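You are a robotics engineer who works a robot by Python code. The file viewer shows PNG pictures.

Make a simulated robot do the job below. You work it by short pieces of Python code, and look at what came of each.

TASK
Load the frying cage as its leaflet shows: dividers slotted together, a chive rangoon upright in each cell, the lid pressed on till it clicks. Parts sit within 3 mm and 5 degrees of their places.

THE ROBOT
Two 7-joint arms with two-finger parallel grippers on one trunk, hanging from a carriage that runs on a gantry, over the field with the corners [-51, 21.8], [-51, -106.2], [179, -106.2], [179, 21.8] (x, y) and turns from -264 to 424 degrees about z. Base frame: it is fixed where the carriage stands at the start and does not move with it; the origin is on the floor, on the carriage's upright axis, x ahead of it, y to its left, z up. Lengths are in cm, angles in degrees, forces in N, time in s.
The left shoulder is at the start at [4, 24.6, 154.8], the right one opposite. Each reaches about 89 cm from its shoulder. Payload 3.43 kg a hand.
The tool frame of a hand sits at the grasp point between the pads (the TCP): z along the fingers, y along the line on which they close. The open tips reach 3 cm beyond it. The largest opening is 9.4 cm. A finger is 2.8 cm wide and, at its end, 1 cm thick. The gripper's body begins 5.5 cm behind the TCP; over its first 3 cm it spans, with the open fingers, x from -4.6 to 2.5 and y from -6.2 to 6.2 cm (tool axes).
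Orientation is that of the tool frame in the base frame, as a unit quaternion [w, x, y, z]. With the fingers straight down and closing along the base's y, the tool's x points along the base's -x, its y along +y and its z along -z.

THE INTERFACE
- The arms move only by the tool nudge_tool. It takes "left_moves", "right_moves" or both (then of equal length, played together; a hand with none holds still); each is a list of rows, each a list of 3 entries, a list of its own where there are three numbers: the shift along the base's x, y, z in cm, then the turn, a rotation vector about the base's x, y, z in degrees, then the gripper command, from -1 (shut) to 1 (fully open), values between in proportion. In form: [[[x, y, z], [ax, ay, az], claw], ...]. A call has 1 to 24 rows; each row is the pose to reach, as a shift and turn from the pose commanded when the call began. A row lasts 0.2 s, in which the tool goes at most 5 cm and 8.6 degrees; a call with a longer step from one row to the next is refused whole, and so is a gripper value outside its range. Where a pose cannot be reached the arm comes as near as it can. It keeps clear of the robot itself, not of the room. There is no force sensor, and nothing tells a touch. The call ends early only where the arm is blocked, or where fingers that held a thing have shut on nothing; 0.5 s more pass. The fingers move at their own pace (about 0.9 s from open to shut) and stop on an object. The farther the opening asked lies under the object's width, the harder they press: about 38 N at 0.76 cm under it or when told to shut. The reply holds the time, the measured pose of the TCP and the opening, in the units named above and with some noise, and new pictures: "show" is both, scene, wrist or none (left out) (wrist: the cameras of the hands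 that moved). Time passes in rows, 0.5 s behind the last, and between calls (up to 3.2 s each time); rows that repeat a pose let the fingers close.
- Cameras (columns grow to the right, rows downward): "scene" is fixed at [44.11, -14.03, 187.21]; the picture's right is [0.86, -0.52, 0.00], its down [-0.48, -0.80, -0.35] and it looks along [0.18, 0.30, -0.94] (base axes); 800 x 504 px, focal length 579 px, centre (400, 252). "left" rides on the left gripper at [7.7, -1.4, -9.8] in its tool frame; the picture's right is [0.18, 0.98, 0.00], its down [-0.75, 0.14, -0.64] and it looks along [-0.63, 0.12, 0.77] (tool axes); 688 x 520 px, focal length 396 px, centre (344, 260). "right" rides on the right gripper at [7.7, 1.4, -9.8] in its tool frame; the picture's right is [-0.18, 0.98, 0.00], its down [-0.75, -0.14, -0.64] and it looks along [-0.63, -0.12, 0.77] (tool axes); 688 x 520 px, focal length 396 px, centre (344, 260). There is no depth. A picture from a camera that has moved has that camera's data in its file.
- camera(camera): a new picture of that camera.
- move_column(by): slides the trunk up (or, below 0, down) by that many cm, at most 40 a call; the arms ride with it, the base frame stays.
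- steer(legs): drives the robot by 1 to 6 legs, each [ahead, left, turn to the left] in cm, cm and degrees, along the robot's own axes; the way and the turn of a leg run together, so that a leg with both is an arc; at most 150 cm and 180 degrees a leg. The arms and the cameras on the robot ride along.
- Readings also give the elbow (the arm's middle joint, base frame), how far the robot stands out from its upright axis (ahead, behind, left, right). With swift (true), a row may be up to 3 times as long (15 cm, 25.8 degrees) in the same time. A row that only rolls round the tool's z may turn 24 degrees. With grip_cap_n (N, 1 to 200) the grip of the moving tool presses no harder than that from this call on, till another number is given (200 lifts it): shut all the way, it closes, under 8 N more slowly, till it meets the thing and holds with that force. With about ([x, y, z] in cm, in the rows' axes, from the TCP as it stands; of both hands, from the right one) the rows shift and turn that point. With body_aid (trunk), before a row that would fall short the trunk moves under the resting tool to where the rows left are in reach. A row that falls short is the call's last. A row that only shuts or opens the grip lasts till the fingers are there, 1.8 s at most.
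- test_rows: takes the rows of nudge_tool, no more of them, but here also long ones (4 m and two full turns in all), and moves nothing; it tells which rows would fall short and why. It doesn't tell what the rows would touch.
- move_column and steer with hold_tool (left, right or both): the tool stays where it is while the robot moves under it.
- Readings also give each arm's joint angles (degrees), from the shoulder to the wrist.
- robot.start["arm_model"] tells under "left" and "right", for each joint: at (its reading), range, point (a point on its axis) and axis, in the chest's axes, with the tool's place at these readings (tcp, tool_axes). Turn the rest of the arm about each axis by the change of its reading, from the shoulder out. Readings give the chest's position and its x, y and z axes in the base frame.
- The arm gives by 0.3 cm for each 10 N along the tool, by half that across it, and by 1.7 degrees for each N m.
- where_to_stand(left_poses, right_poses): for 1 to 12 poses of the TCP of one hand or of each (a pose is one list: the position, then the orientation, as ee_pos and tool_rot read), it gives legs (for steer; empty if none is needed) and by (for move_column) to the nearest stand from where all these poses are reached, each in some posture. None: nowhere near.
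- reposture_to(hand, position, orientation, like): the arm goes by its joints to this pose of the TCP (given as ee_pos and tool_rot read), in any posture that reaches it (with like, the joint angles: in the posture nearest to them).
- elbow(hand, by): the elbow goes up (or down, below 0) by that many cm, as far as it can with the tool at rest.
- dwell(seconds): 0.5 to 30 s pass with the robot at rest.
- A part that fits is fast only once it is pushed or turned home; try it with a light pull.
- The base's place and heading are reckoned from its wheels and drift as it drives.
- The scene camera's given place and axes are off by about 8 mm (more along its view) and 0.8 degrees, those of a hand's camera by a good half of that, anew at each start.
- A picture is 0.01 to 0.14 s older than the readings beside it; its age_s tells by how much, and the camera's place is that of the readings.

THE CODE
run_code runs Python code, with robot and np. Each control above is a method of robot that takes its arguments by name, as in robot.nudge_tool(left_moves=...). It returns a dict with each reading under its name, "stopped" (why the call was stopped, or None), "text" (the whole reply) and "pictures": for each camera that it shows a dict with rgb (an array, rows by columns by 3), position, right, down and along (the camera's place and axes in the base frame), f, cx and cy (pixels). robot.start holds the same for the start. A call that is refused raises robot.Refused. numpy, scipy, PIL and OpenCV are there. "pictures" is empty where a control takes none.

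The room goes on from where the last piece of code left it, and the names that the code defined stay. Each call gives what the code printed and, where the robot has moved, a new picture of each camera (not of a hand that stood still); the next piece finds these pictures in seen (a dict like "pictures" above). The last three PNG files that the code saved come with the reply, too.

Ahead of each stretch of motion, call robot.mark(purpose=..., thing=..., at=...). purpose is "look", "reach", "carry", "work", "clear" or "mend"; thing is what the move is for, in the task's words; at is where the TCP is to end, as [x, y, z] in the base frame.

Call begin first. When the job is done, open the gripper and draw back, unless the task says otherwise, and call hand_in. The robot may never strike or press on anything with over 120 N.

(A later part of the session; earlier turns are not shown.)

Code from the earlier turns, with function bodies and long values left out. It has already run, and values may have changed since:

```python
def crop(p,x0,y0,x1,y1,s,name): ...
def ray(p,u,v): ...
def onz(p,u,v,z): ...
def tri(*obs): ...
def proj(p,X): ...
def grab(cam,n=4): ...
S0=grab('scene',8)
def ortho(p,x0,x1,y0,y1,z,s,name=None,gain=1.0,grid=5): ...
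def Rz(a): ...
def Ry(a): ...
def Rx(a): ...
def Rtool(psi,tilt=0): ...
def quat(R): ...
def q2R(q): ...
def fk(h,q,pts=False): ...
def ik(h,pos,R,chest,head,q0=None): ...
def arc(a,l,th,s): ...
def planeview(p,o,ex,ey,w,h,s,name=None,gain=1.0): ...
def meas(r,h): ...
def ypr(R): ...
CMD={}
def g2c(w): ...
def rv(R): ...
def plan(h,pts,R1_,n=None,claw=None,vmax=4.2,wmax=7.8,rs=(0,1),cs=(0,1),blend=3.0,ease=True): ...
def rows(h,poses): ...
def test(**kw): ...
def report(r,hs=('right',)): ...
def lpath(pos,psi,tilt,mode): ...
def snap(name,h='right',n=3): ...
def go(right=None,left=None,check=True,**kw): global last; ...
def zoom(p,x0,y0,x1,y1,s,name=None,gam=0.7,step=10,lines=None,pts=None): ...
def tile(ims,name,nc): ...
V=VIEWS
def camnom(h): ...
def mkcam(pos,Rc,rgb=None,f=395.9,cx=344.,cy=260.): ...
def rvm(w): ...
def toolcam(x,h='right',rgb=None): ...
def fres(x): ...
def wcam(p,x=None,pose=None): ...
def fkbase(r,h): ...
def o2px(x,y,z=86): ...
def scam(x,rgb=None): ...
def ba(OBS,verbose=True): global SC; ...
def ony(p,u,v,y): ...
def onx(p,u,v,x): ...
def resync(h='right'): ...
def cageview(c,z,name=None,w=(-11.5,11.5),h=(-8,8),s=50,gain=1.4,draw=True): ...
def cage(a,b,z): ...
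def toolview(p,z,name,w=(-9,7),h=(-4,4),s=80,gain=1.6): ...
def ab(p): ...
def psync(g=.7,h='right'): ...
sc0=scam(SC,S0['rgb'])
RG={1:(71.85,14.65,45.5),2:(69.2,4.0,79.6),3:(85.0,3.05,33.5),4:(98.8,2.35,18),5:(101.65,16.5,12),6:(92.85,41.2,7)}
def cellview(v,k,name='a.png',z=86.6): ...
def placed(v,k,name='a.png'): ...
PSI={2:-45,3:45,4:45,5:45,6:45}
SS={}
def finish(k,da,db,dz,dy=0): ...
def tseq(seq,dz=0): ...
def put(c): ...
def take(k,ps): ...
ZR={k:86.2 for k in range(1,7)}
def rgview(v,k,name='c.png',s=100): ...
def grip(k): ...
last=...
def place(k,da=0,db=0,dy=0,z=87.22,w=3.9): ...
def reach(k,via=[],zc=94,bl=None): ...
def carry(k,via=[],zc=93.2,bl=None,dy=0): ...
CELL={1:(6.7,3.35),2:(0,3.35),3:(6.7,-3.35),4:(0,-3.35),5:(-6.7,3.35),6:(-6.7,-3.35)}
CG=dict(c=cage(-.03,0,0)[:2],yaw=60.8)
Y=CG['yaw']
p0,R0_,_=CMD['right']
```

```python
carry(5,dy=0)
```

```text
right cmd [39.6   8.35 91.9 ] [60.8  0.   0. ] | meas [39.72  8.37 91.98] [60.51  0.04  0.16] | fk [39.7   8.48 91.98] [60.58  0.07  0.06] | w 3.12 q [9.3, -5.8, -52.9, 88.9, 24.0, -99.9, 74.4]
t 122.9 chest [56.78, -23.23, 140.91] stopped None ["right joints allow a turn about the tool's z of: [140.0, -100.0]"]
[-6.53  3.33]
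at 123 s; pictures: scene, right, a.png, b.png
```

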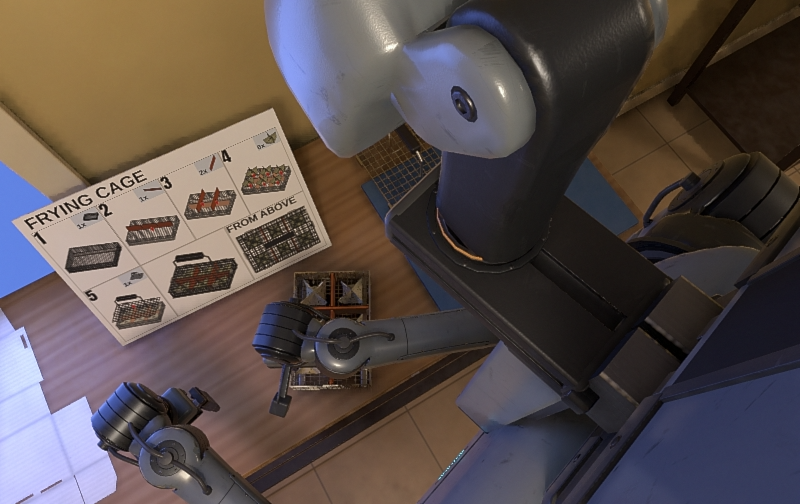

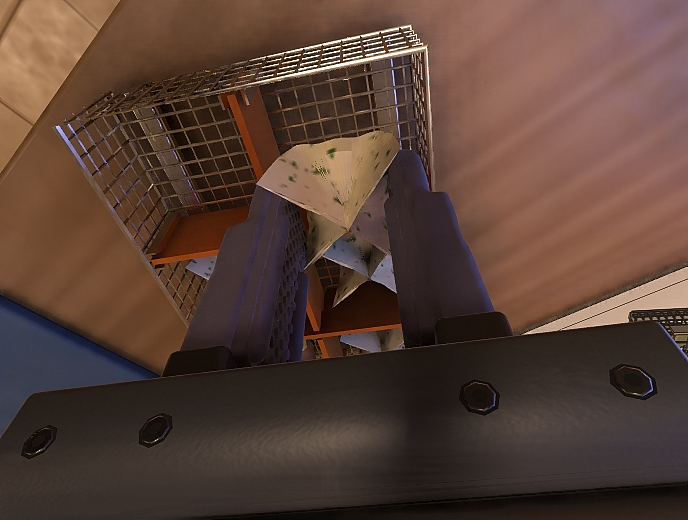

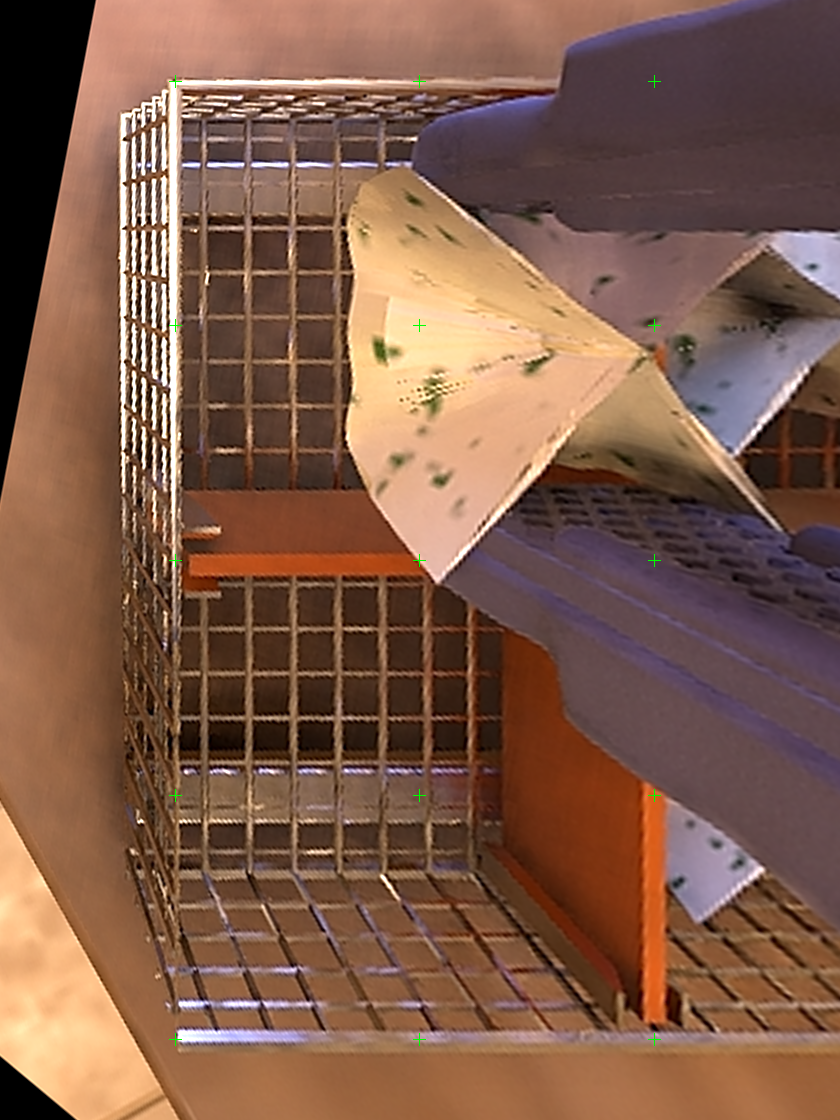

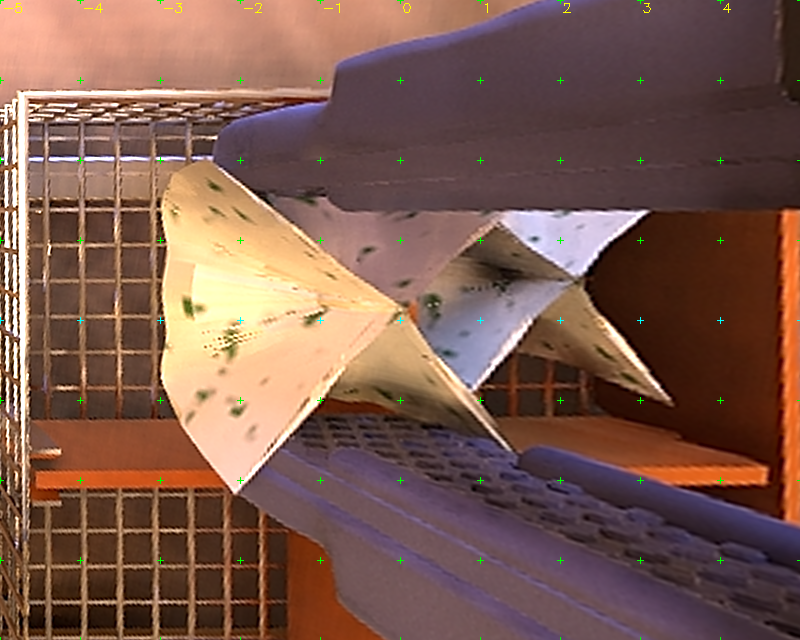

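```python
place(5,.03,-.04,0.2,z=87.22)
```

```text
right cmd [39.65  8.35 87.22] [61.  0.  0.] | meas [39.95  8.35 87.3 ] [61.02  0.26  0.02] | fk [39.92  8.4  87.28] [60.84  0.18 -0.02] | w 3.12 q [6.9, -7.3, -50.3, 82.0, 23.1, -92.2, 72.4]
t 124.2 chest [56.77, -23.23, 140.91] stopped None ["right joints allow a turn about the tool's z of: [30.0, -160.0]"]
[-6.5  3.1]
not released
at 124 s; pictures: scene, right, a.png
```

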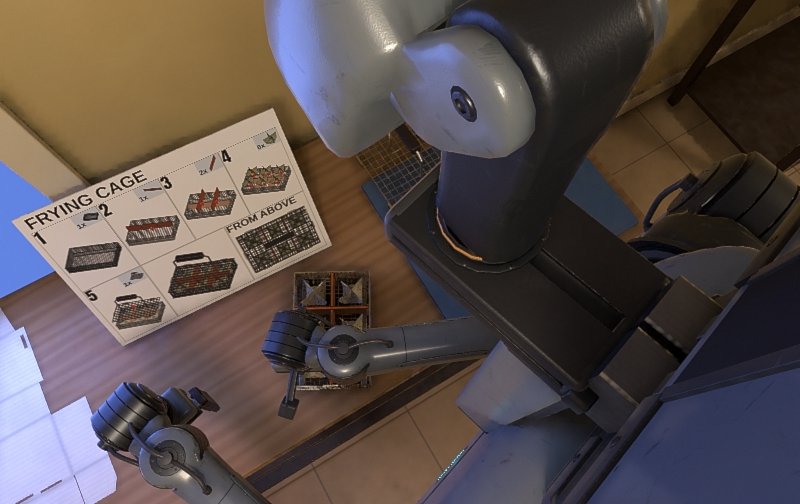

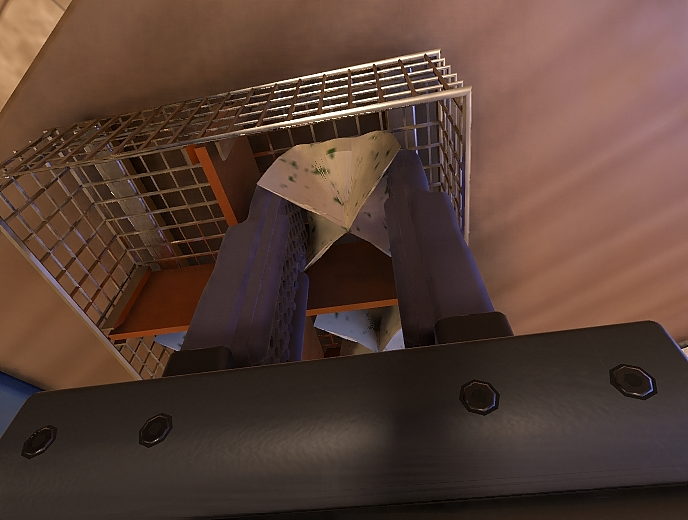

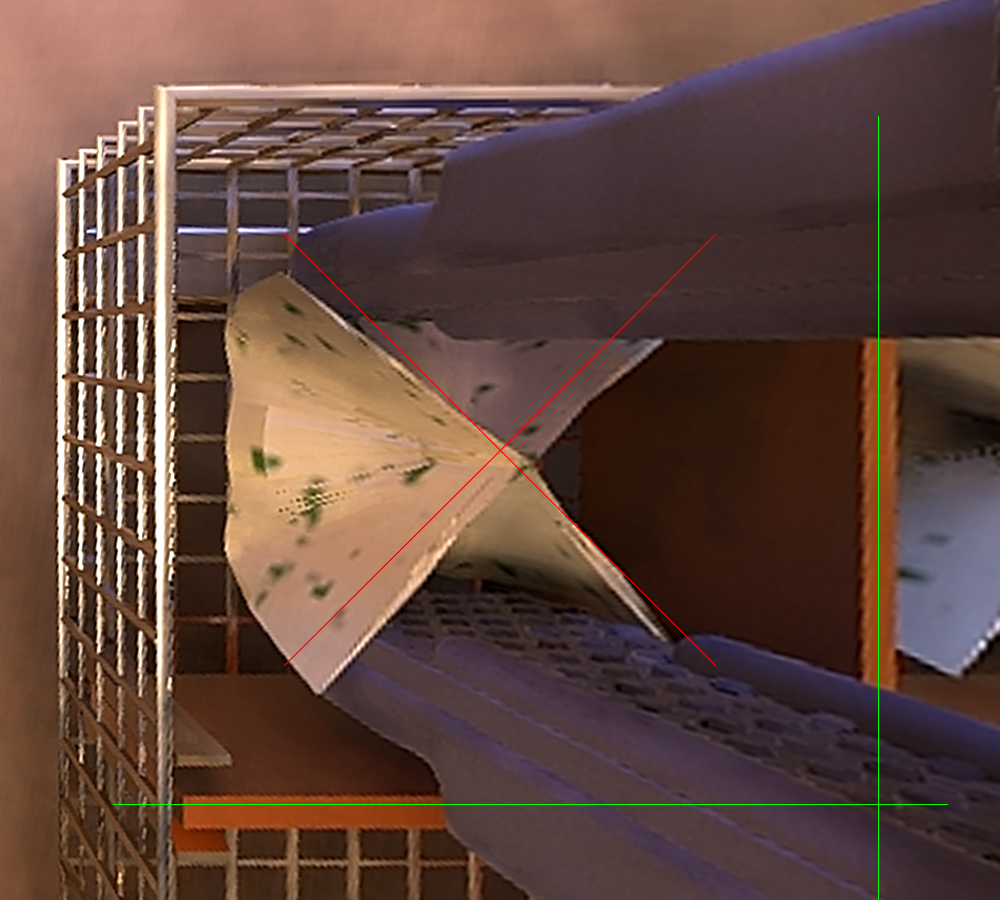

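```python
def finish(k,ta,tb,dz=0,w=3.9):
    for it in range(2):
        e=np.array([ta,tb])-ab(fkbase(last,'right')[0])
        if it and np.linalg.norm(e)<.12: break
        p0,R0_,_=CMD['right'];tg=p0+Rz(CG['yaw'])@[e[0],e[1],dz];dz=0
        robot.mark(purpose='carry',thing='chive rangoon',at=tg.tolist())
        go(right=[(tg,R0_,-1)]);print(ab(fkbase(last,'right')[0]))
    robot.mark(purpose='clear',thing='chive rangoon',at=tg.tolist())
    go(right=[(tg,R0_,g2c(w))]);print(ab(fkbase(last,'right')[0]));snap(f'G{k}r');placed(f'G{k}r',k)
finish(5,-6.7,3.29)
```

```text
right cmd [39.39  8.27 87.22] [61.  0.  0.] | meas [39.62  8.37 87.28] [61.02  0.26  0.02] | fk [39.6   8.45 87.29] [60.88  0.11  0.06] | w 3.11 q [7.2, -7.7, -50.4, 81.4, 23.1, -92.0, 72.5]
t 124.8 chest [56.77, -23.23, 140.91] stopped None ["right joints allow a turn about the tool's z of: [20.0, -150.0]"]
[-6.61  3.4 ]
right cmd [39.44  8.14 87.22] [61.  0.  0.] | meas [39.53  8.32 87.18] [61.02  0.26  0.02] | fk [39.54  8.34 87.29] [60.97  0.07  0.06] | w 3.11 q [7.2, -7.7, -50.6, 81.4, 23.1, -92.0, 72.6]
t 125.2 chest [56.77, -23.23, 140.91] stopped None ["right joints allow a turn about the tool's z of: [20.0, -150.0]"]
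[-6.73  3.4 ]
right cmd [39.44  8.14 87.22] [61.  0.  0.] | meas [39.47  8.16 87.12] [61.02  0.26  0.02] | fk [39.53  8.29 87.17] [60.99  0.15  0.05] | w 3.92 q [7.1, -7.8, -50.5, 81.2, 23.1, -91.8, 72.5]
t 126.0 chest [56.77, -23.23, 140.91] stopped None ["right joints allow a turn about the tool's z of: [20.0, -150.0]"]
[-6.79  3.39]
at 126 s; pictures: scene, right, a.png
```

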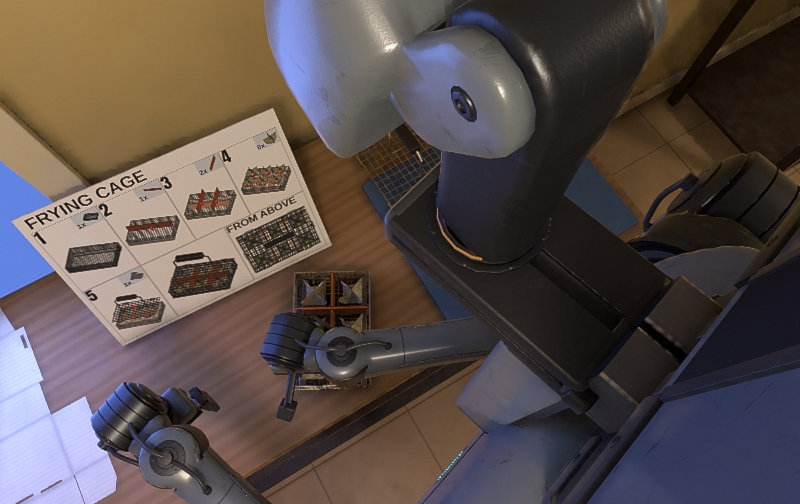

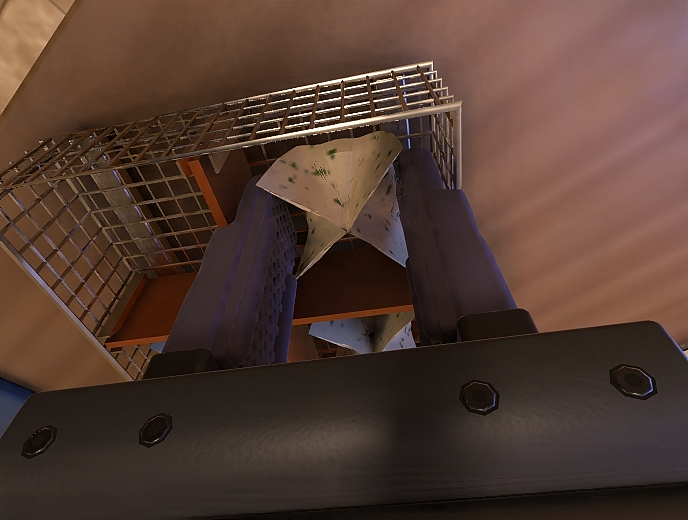

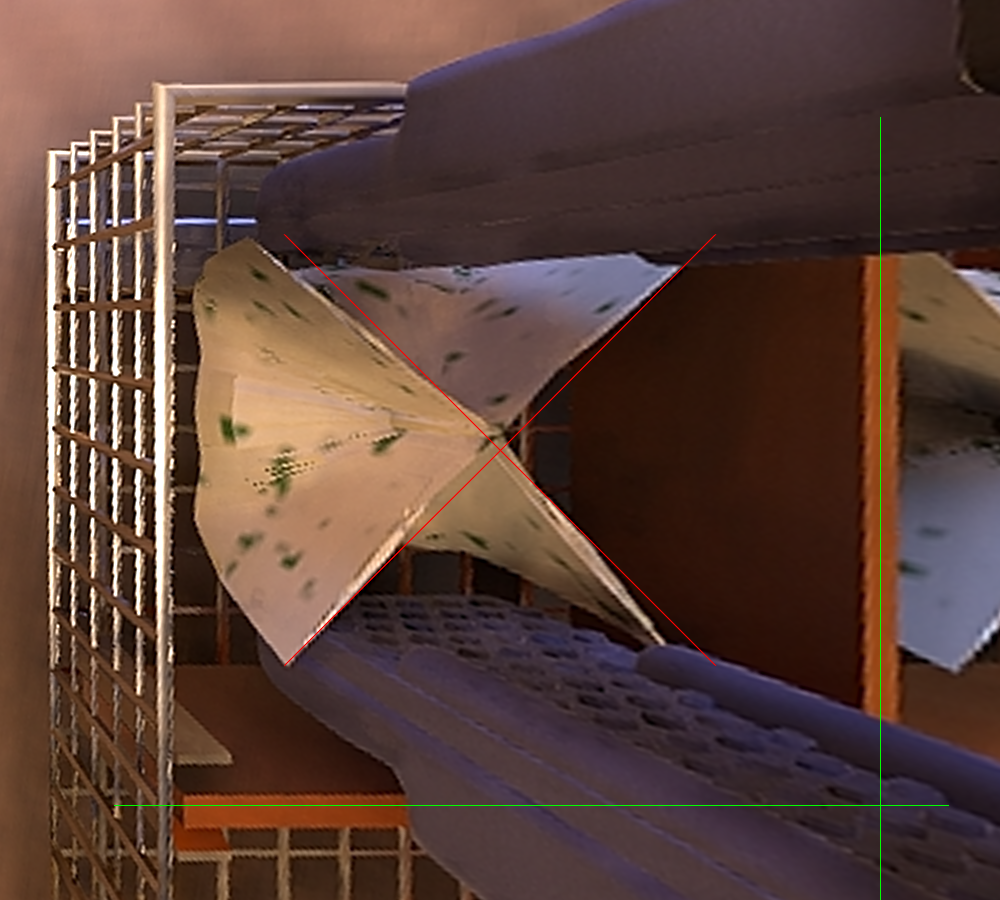

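```python
zoom(S0,560,50,720,160,7,'a.png')
for uv in [(590,133),(660,99)]: print(onz(sc0,*uv,0))
print(onz(wcam(V['R5']),677,13,85.2))
RG[6]=(92.9,41.25,7)
p0=CMD['right'][0];x,y,th=RG[6]
for ps in (52,-38):
  for zc in (93,):
    pp=plan('right',[[p0[0],p0[1],zc],[84,19,zc],[x,y,zc],[x,y,90]],Rtool(ps),blend=[(2.8,7),12,(8,2.9)],rs=(.1,.9),vmax=4.7);print(ps,len(pp));test(right=pp)
    print(min(np.hypot(p[0]-74.5,p[1]-np.clip(p[1],28,41)) for p,_,_ in pp))
```

```text
[165.08  50.92   0.  ]
[197.2   49.28  -0.  ]
[92.97 41.21 85.2 ]
52 18
every row is in reach
10.207953419919393
-38 18
every row is in reach
10.207953419919393
at 126 s; pictures: scene, a.png
```

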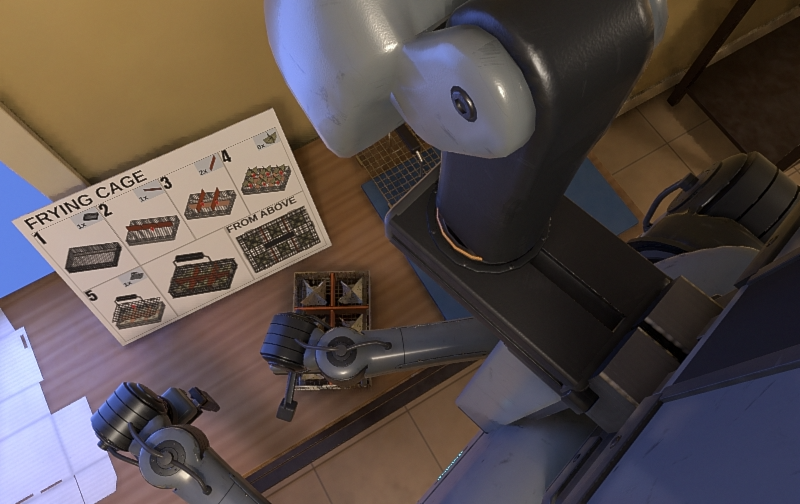

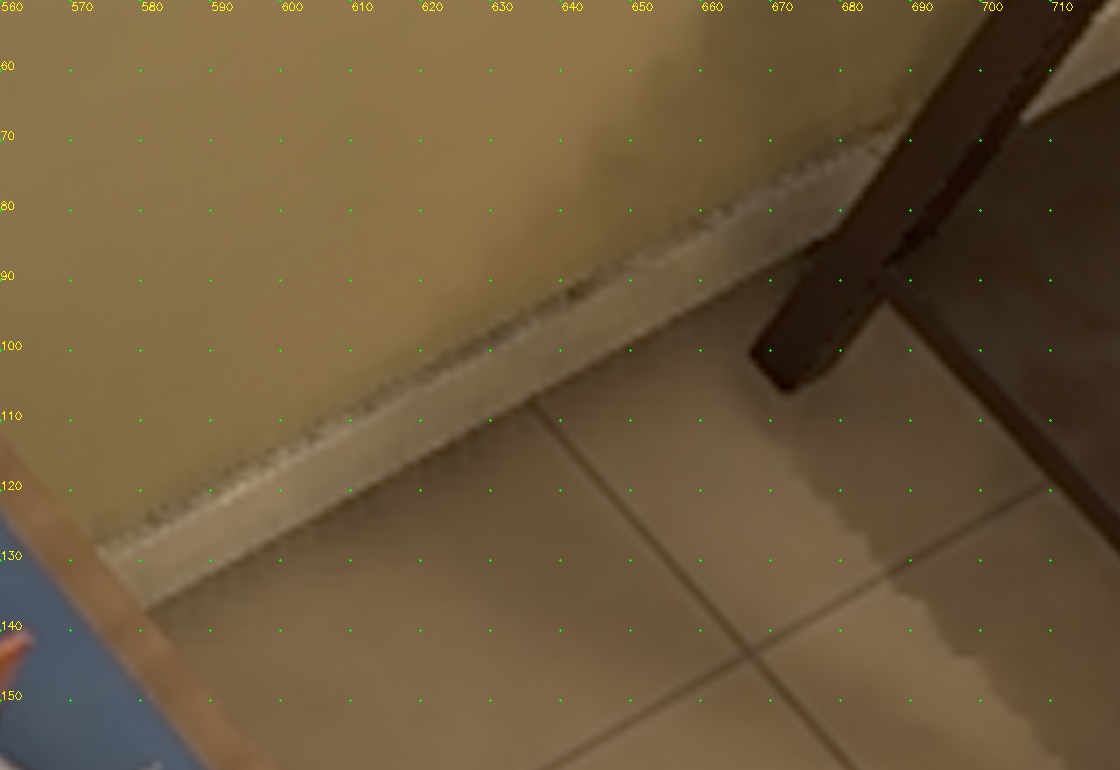

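```python
RG[6]=(92.95,41.2,7);x,y,th=RG[6];PSI[6]=45
pp=plan('right',[[p0[0],p0[1],93],[84,19,93],[x,y,93],[x,y,90]],Rtool(52),blend=[(2.8,7),12,(8,2.9)],rs=(.1,.9),vmax=4.7)
ex=[(np.array(p,float),Rtool(a),0) for p,a in [([x,y,86],52),([x,y,92.5],52),([84,19,92.5],55),(cage(*CELL[6],92.5),Y),(cage(*CELL[6],87),Y)]]
t=robot.test_rows(right_moves=rows('right',pp+ex))['text'];print(t)
if 'every row' in t: SS[6]=reach(6,via=[[84,19,93]],zc=93,bl=[(2.8,7),12,(8,2.9)])
```

```text
every row is in reach
right cmd [92.95 41.2  89.95] [52.  0.  0.] | meas [92.9  41.16 89.94] [52.36 -0.05  0.1 ] | fk [92.84 41.27 89.88] [52.3   0.02  0.07] | w 5.02 q [27.8, 13.1, 24.7, 57.4, 17.3, -87.8, 8.3]
t 130.3 chest [56.77, -23.23, 140.91] stopped None ["right joints allow a turn about the tool's z of: [290.0, -290.0]"]
at 130 s; pictures: scene, right, c.png, b.png
```

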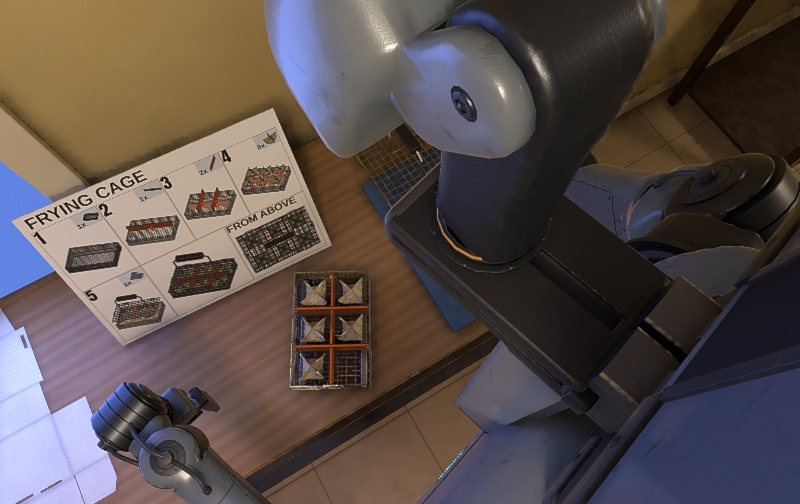

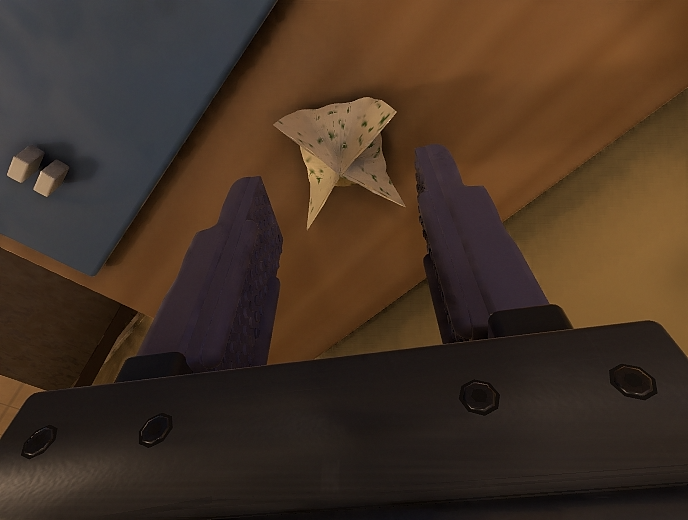

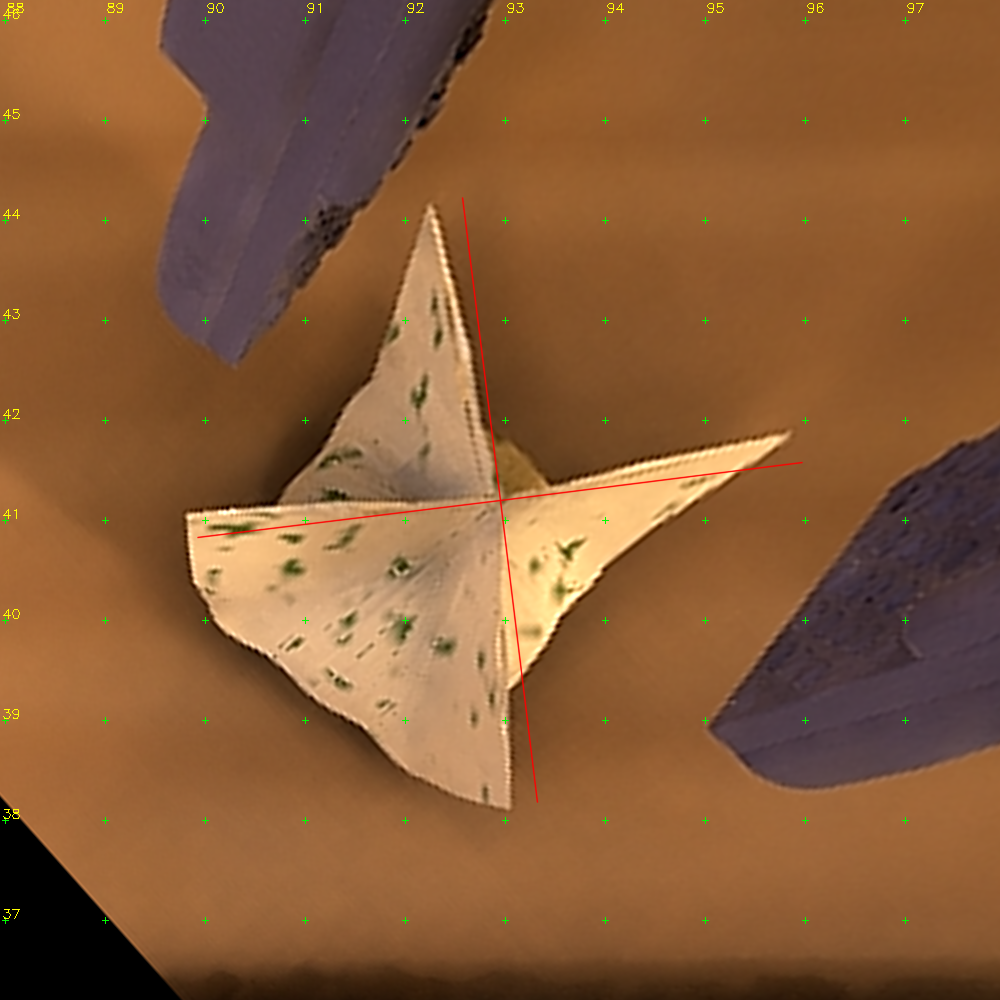

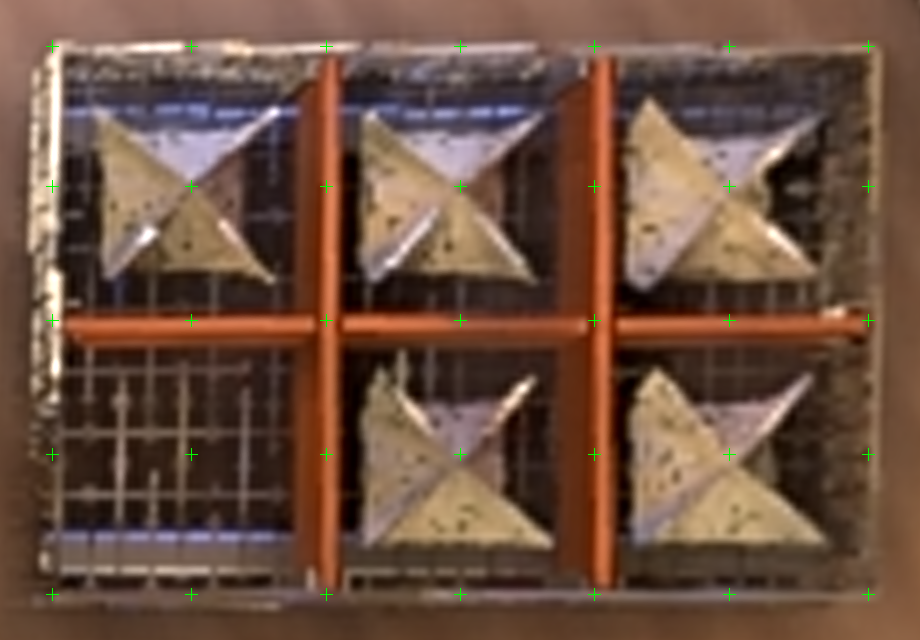

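```python
RG[6]=(92.86,41.23,7.7)
def grip(k):
    psync(.5);x,y,th=RG[k];z=ZR[k]+1.0
    robot.mark(purpose='reach',thing='chive rangoon',at=[x,y,z])
    pp=plan('right',[[x,y,z+2.4],[x,y,z]],Rtool(th+PSI[k]),blend=[(1,1)],n=4,rs=(0,.5),claw=g2c(4.2),cs=(0,.6))
    go(right=pp+[(pp[-1][0],pp[-1][1],-1)]*3,grip_cap_n=6)
    snap(f'G{k}g');toolview(V[f'G{k}g'],1.05,'c.png',w=(-5,5),h=(-4,4),s=80)
grip(6)
```

```text
right cmd [92.86 41.23 86.15] [52.7  0.   0. ] | meas [92.8 41.1 86.4] [52.72  0.05  0.15] | fk [92.91 41.18 86.41] [52.6   0.02  0.1 ] | w 3.06 q [29.3, 13.0, 26.5, 49.9, 15.7, -81.3, 8.3]
t 132.7 chest [56.78, -23.23, 140.91] stopped None ["right joints allow a turn about the tool's z of: [280.0, -340.0]"]
at 133 s; pictures: scene, right, c.png
```

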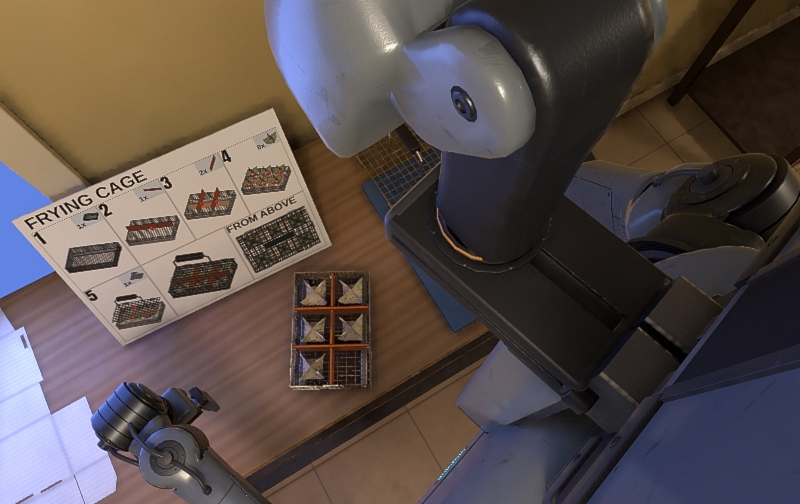

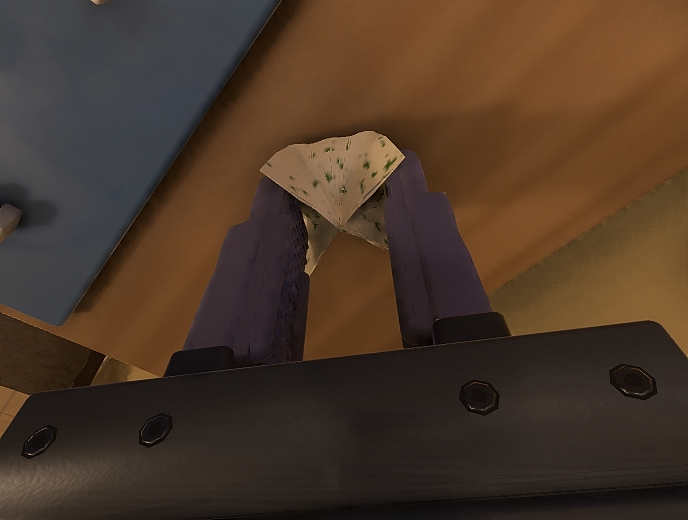

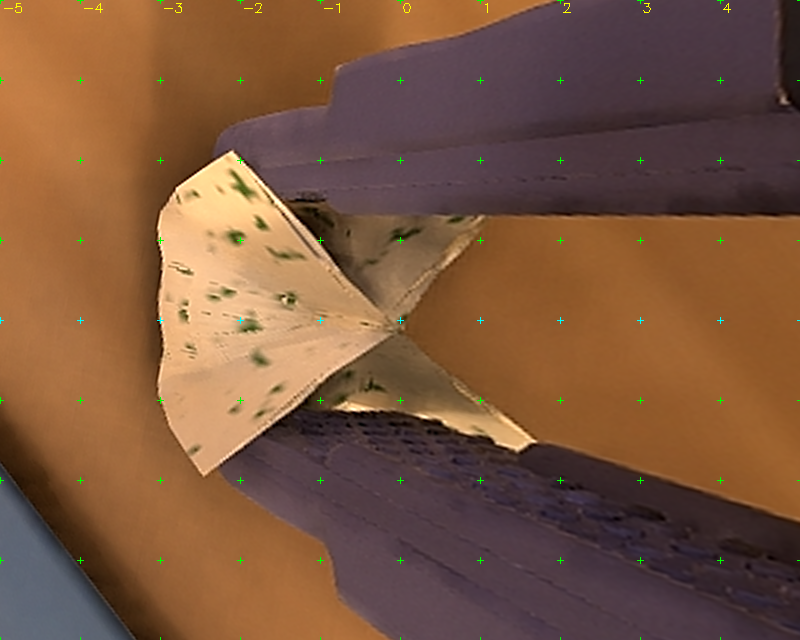

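```python
carry(6,via=[(84,19)],zc=92.8,bl=[(5,6),12,(6,.8)])
```

```text
right cmd [45.45  5.08 91.9 ] [60.8  0.   0. ] | meas [45.58  4.92 92.03] [60.67 -0.16  0.04] | fk [45.53  4.96 92.09] [60.74 -0.04  0.06] | w 2.87 q [2.8, 3.8, -54.9, 102.6, 22.0, -101.9, 78.2]
t 137.4 chest [56.77, -23.23, 140.91] stopped None ["right joints allow a turn about the tool's z of: [130.0, -90.0]"]
[-6.76 -3.47]
at 137 s; pictures: scene, right, a.png, b.png
```

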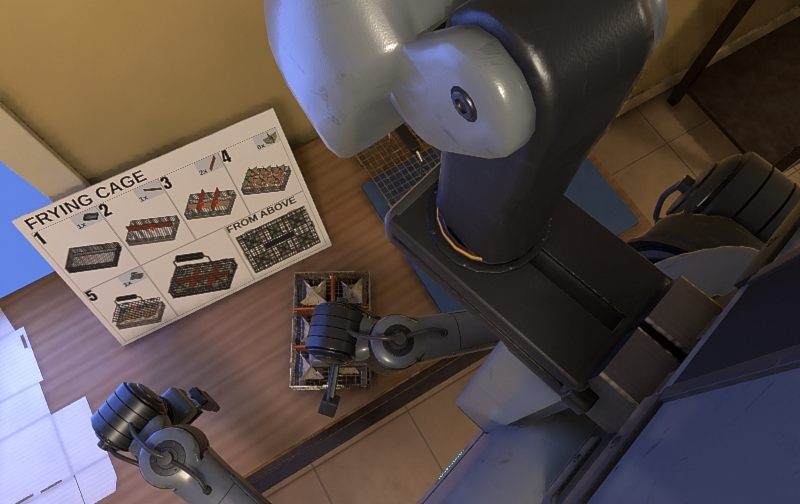

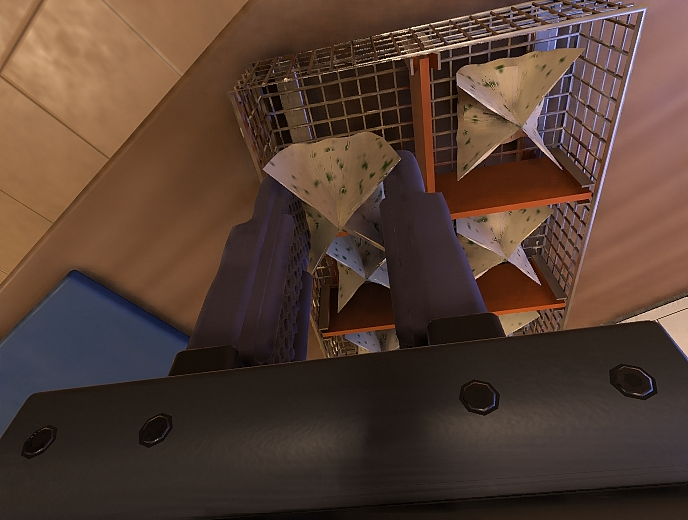

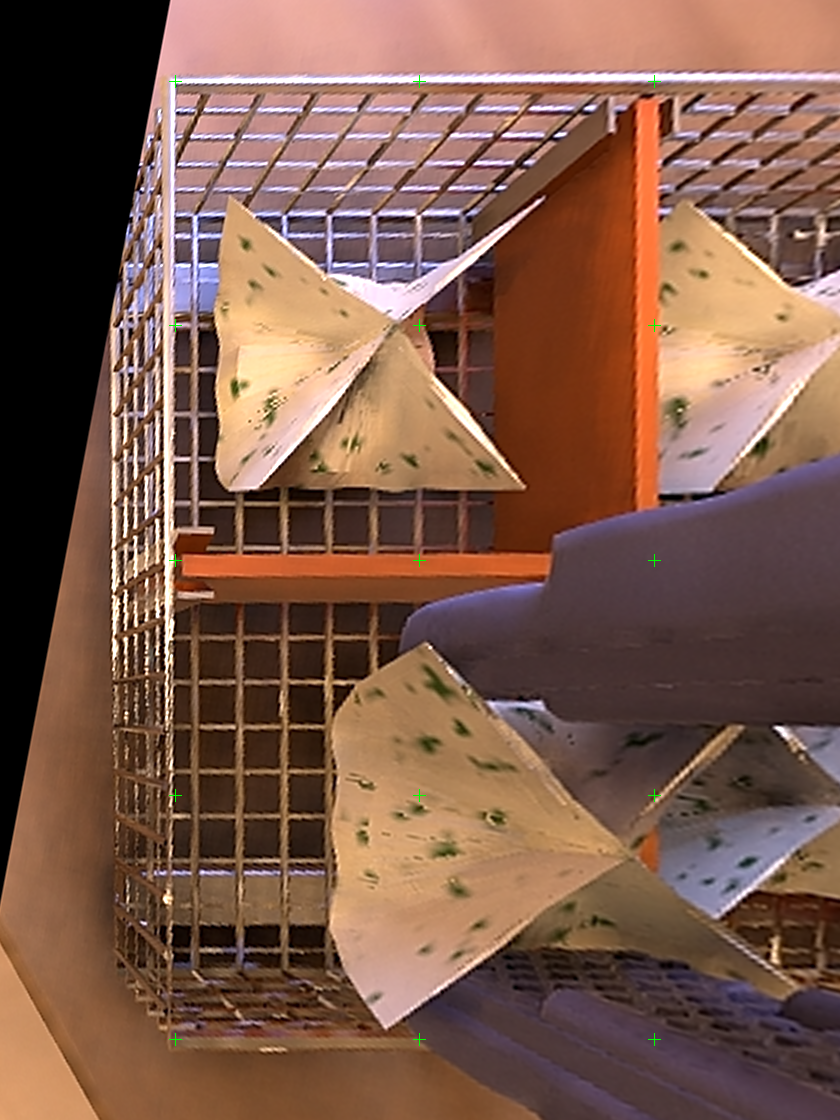

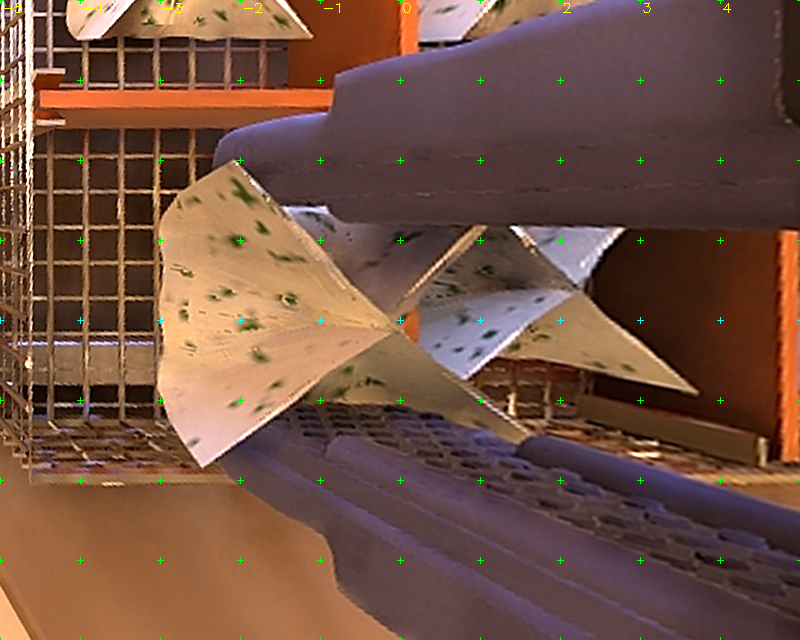

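```python
place(6,-.06,-.05,0.1,z=87.3)
```

```text
right cmd [45.47  5.   87.3 ] [60.9  0.   0. ] | meas [45.66  4.92 87.4 ] [60.77  0.06 -0.1 ] | fk [45.65  5.03 87.34] [60.71 -0.01 -0.15] | w 2.83 q [0.3, 2.2, -52.5, 95.4, 21.7, -94.3, 75.8]
t 138.9 chest [56.78, -23.22, 140.92] stopped None ["right joints allow a turn about the tool's z of: [140.0, -320.0]"]
[-6.65 -3.54]
not released
at 139 s; pictures: scene, right, a.png
```

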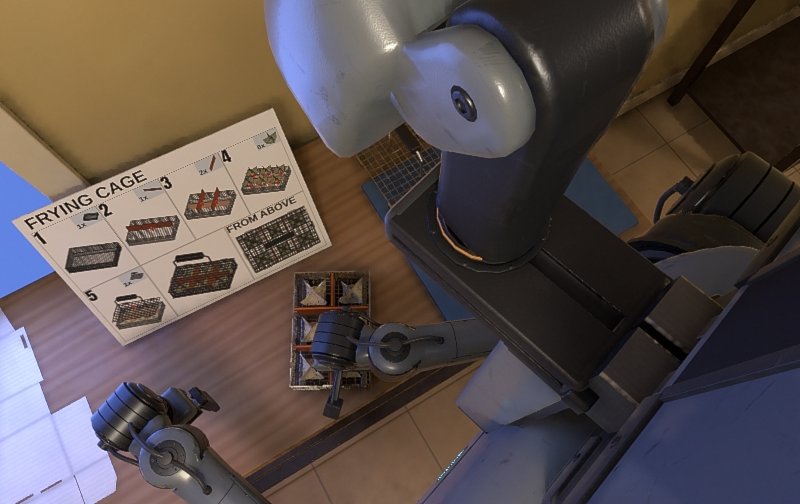

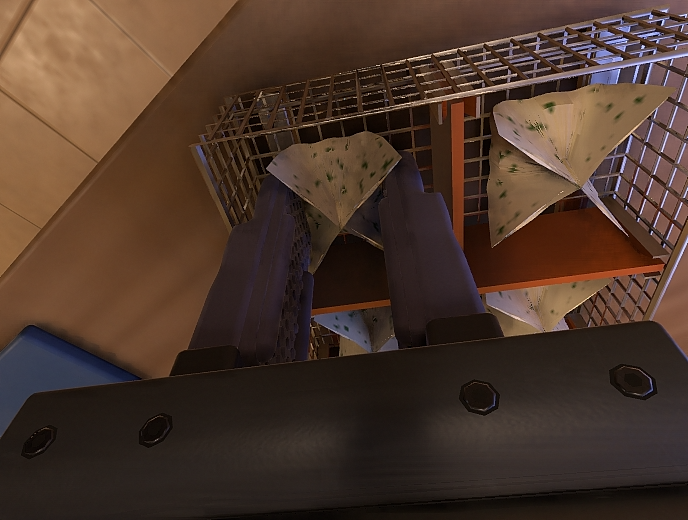

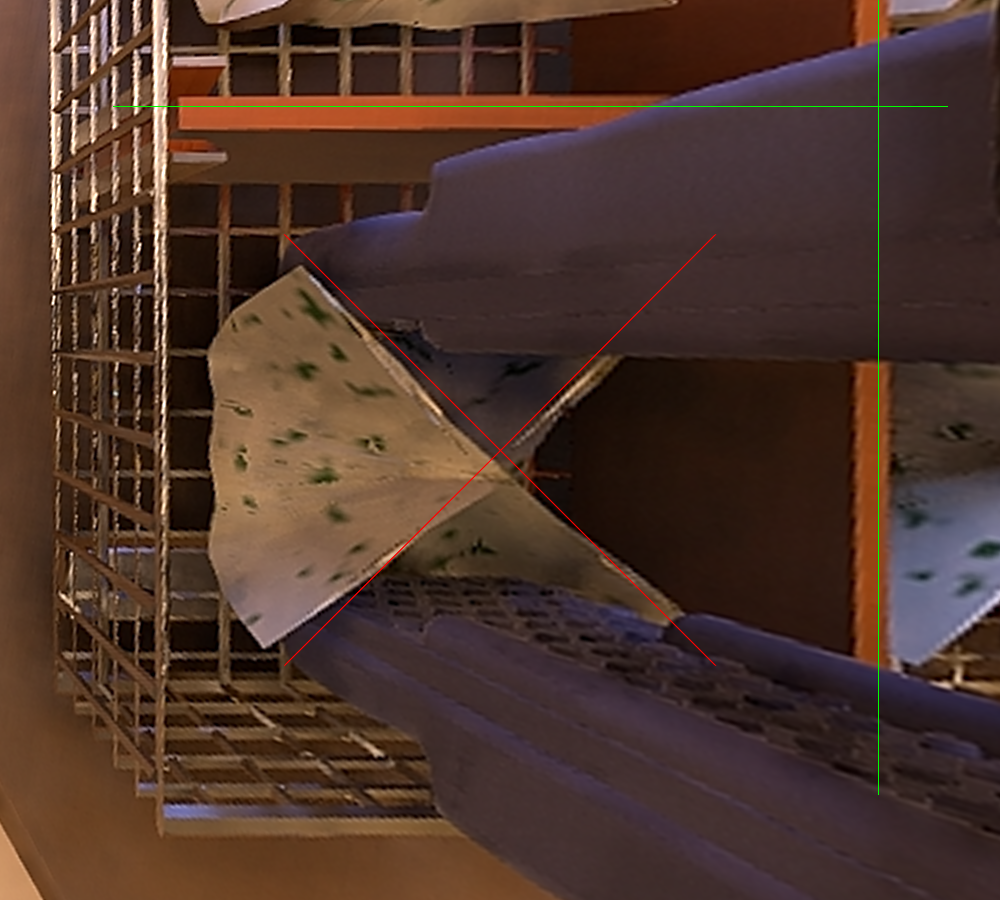

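```python
p0,R0_,_=CMD['right'];tg=p0+Rz(CG['yaw'])@[-.09,.11,0]
robot.mark(purpose='carry',thing='chive rangoon',at=tg.tolist())
go(right=[(tg,R0_,-1),(tg,R0_,-1),(tg,R0_,g2c(3.9))]);print(ab(fkbase(last,'right')[0]));snap('G6r');placed('G6r',6)
tile([zoom(V['R2'],10,0,270,190,3.5,step=20),zoom(V['G1h'],510,90,688,280,3.5,step=20)],'b.png',2)
tile([zoom(V['R1'],0,100,130,220,6),zoom(S0,350,105,470,230,6)],'c.png',2)
```

```text
right cmd [45.33  4.98 87.3 ] [60.9  0.   0. ] | meas [45.42  5.   87.2 ] [60.77 -0.04 -0.16] | fk [45.41  5.05 87.25] [60.69 -0.11 -0.23] | w 3.9 q [0.6, 1.9, -52.7, 94.8, 21.7, -94.2, 76.0]
t 140.1 chest [56.78, -23.23, 140.91] stopped None ["right joints allow a turn about the tool's z of: [140.0, -330.0]"]
[-6.74 -3.33]
at 140 s; pictures: scene, right, a.png, b.png, c.png
```

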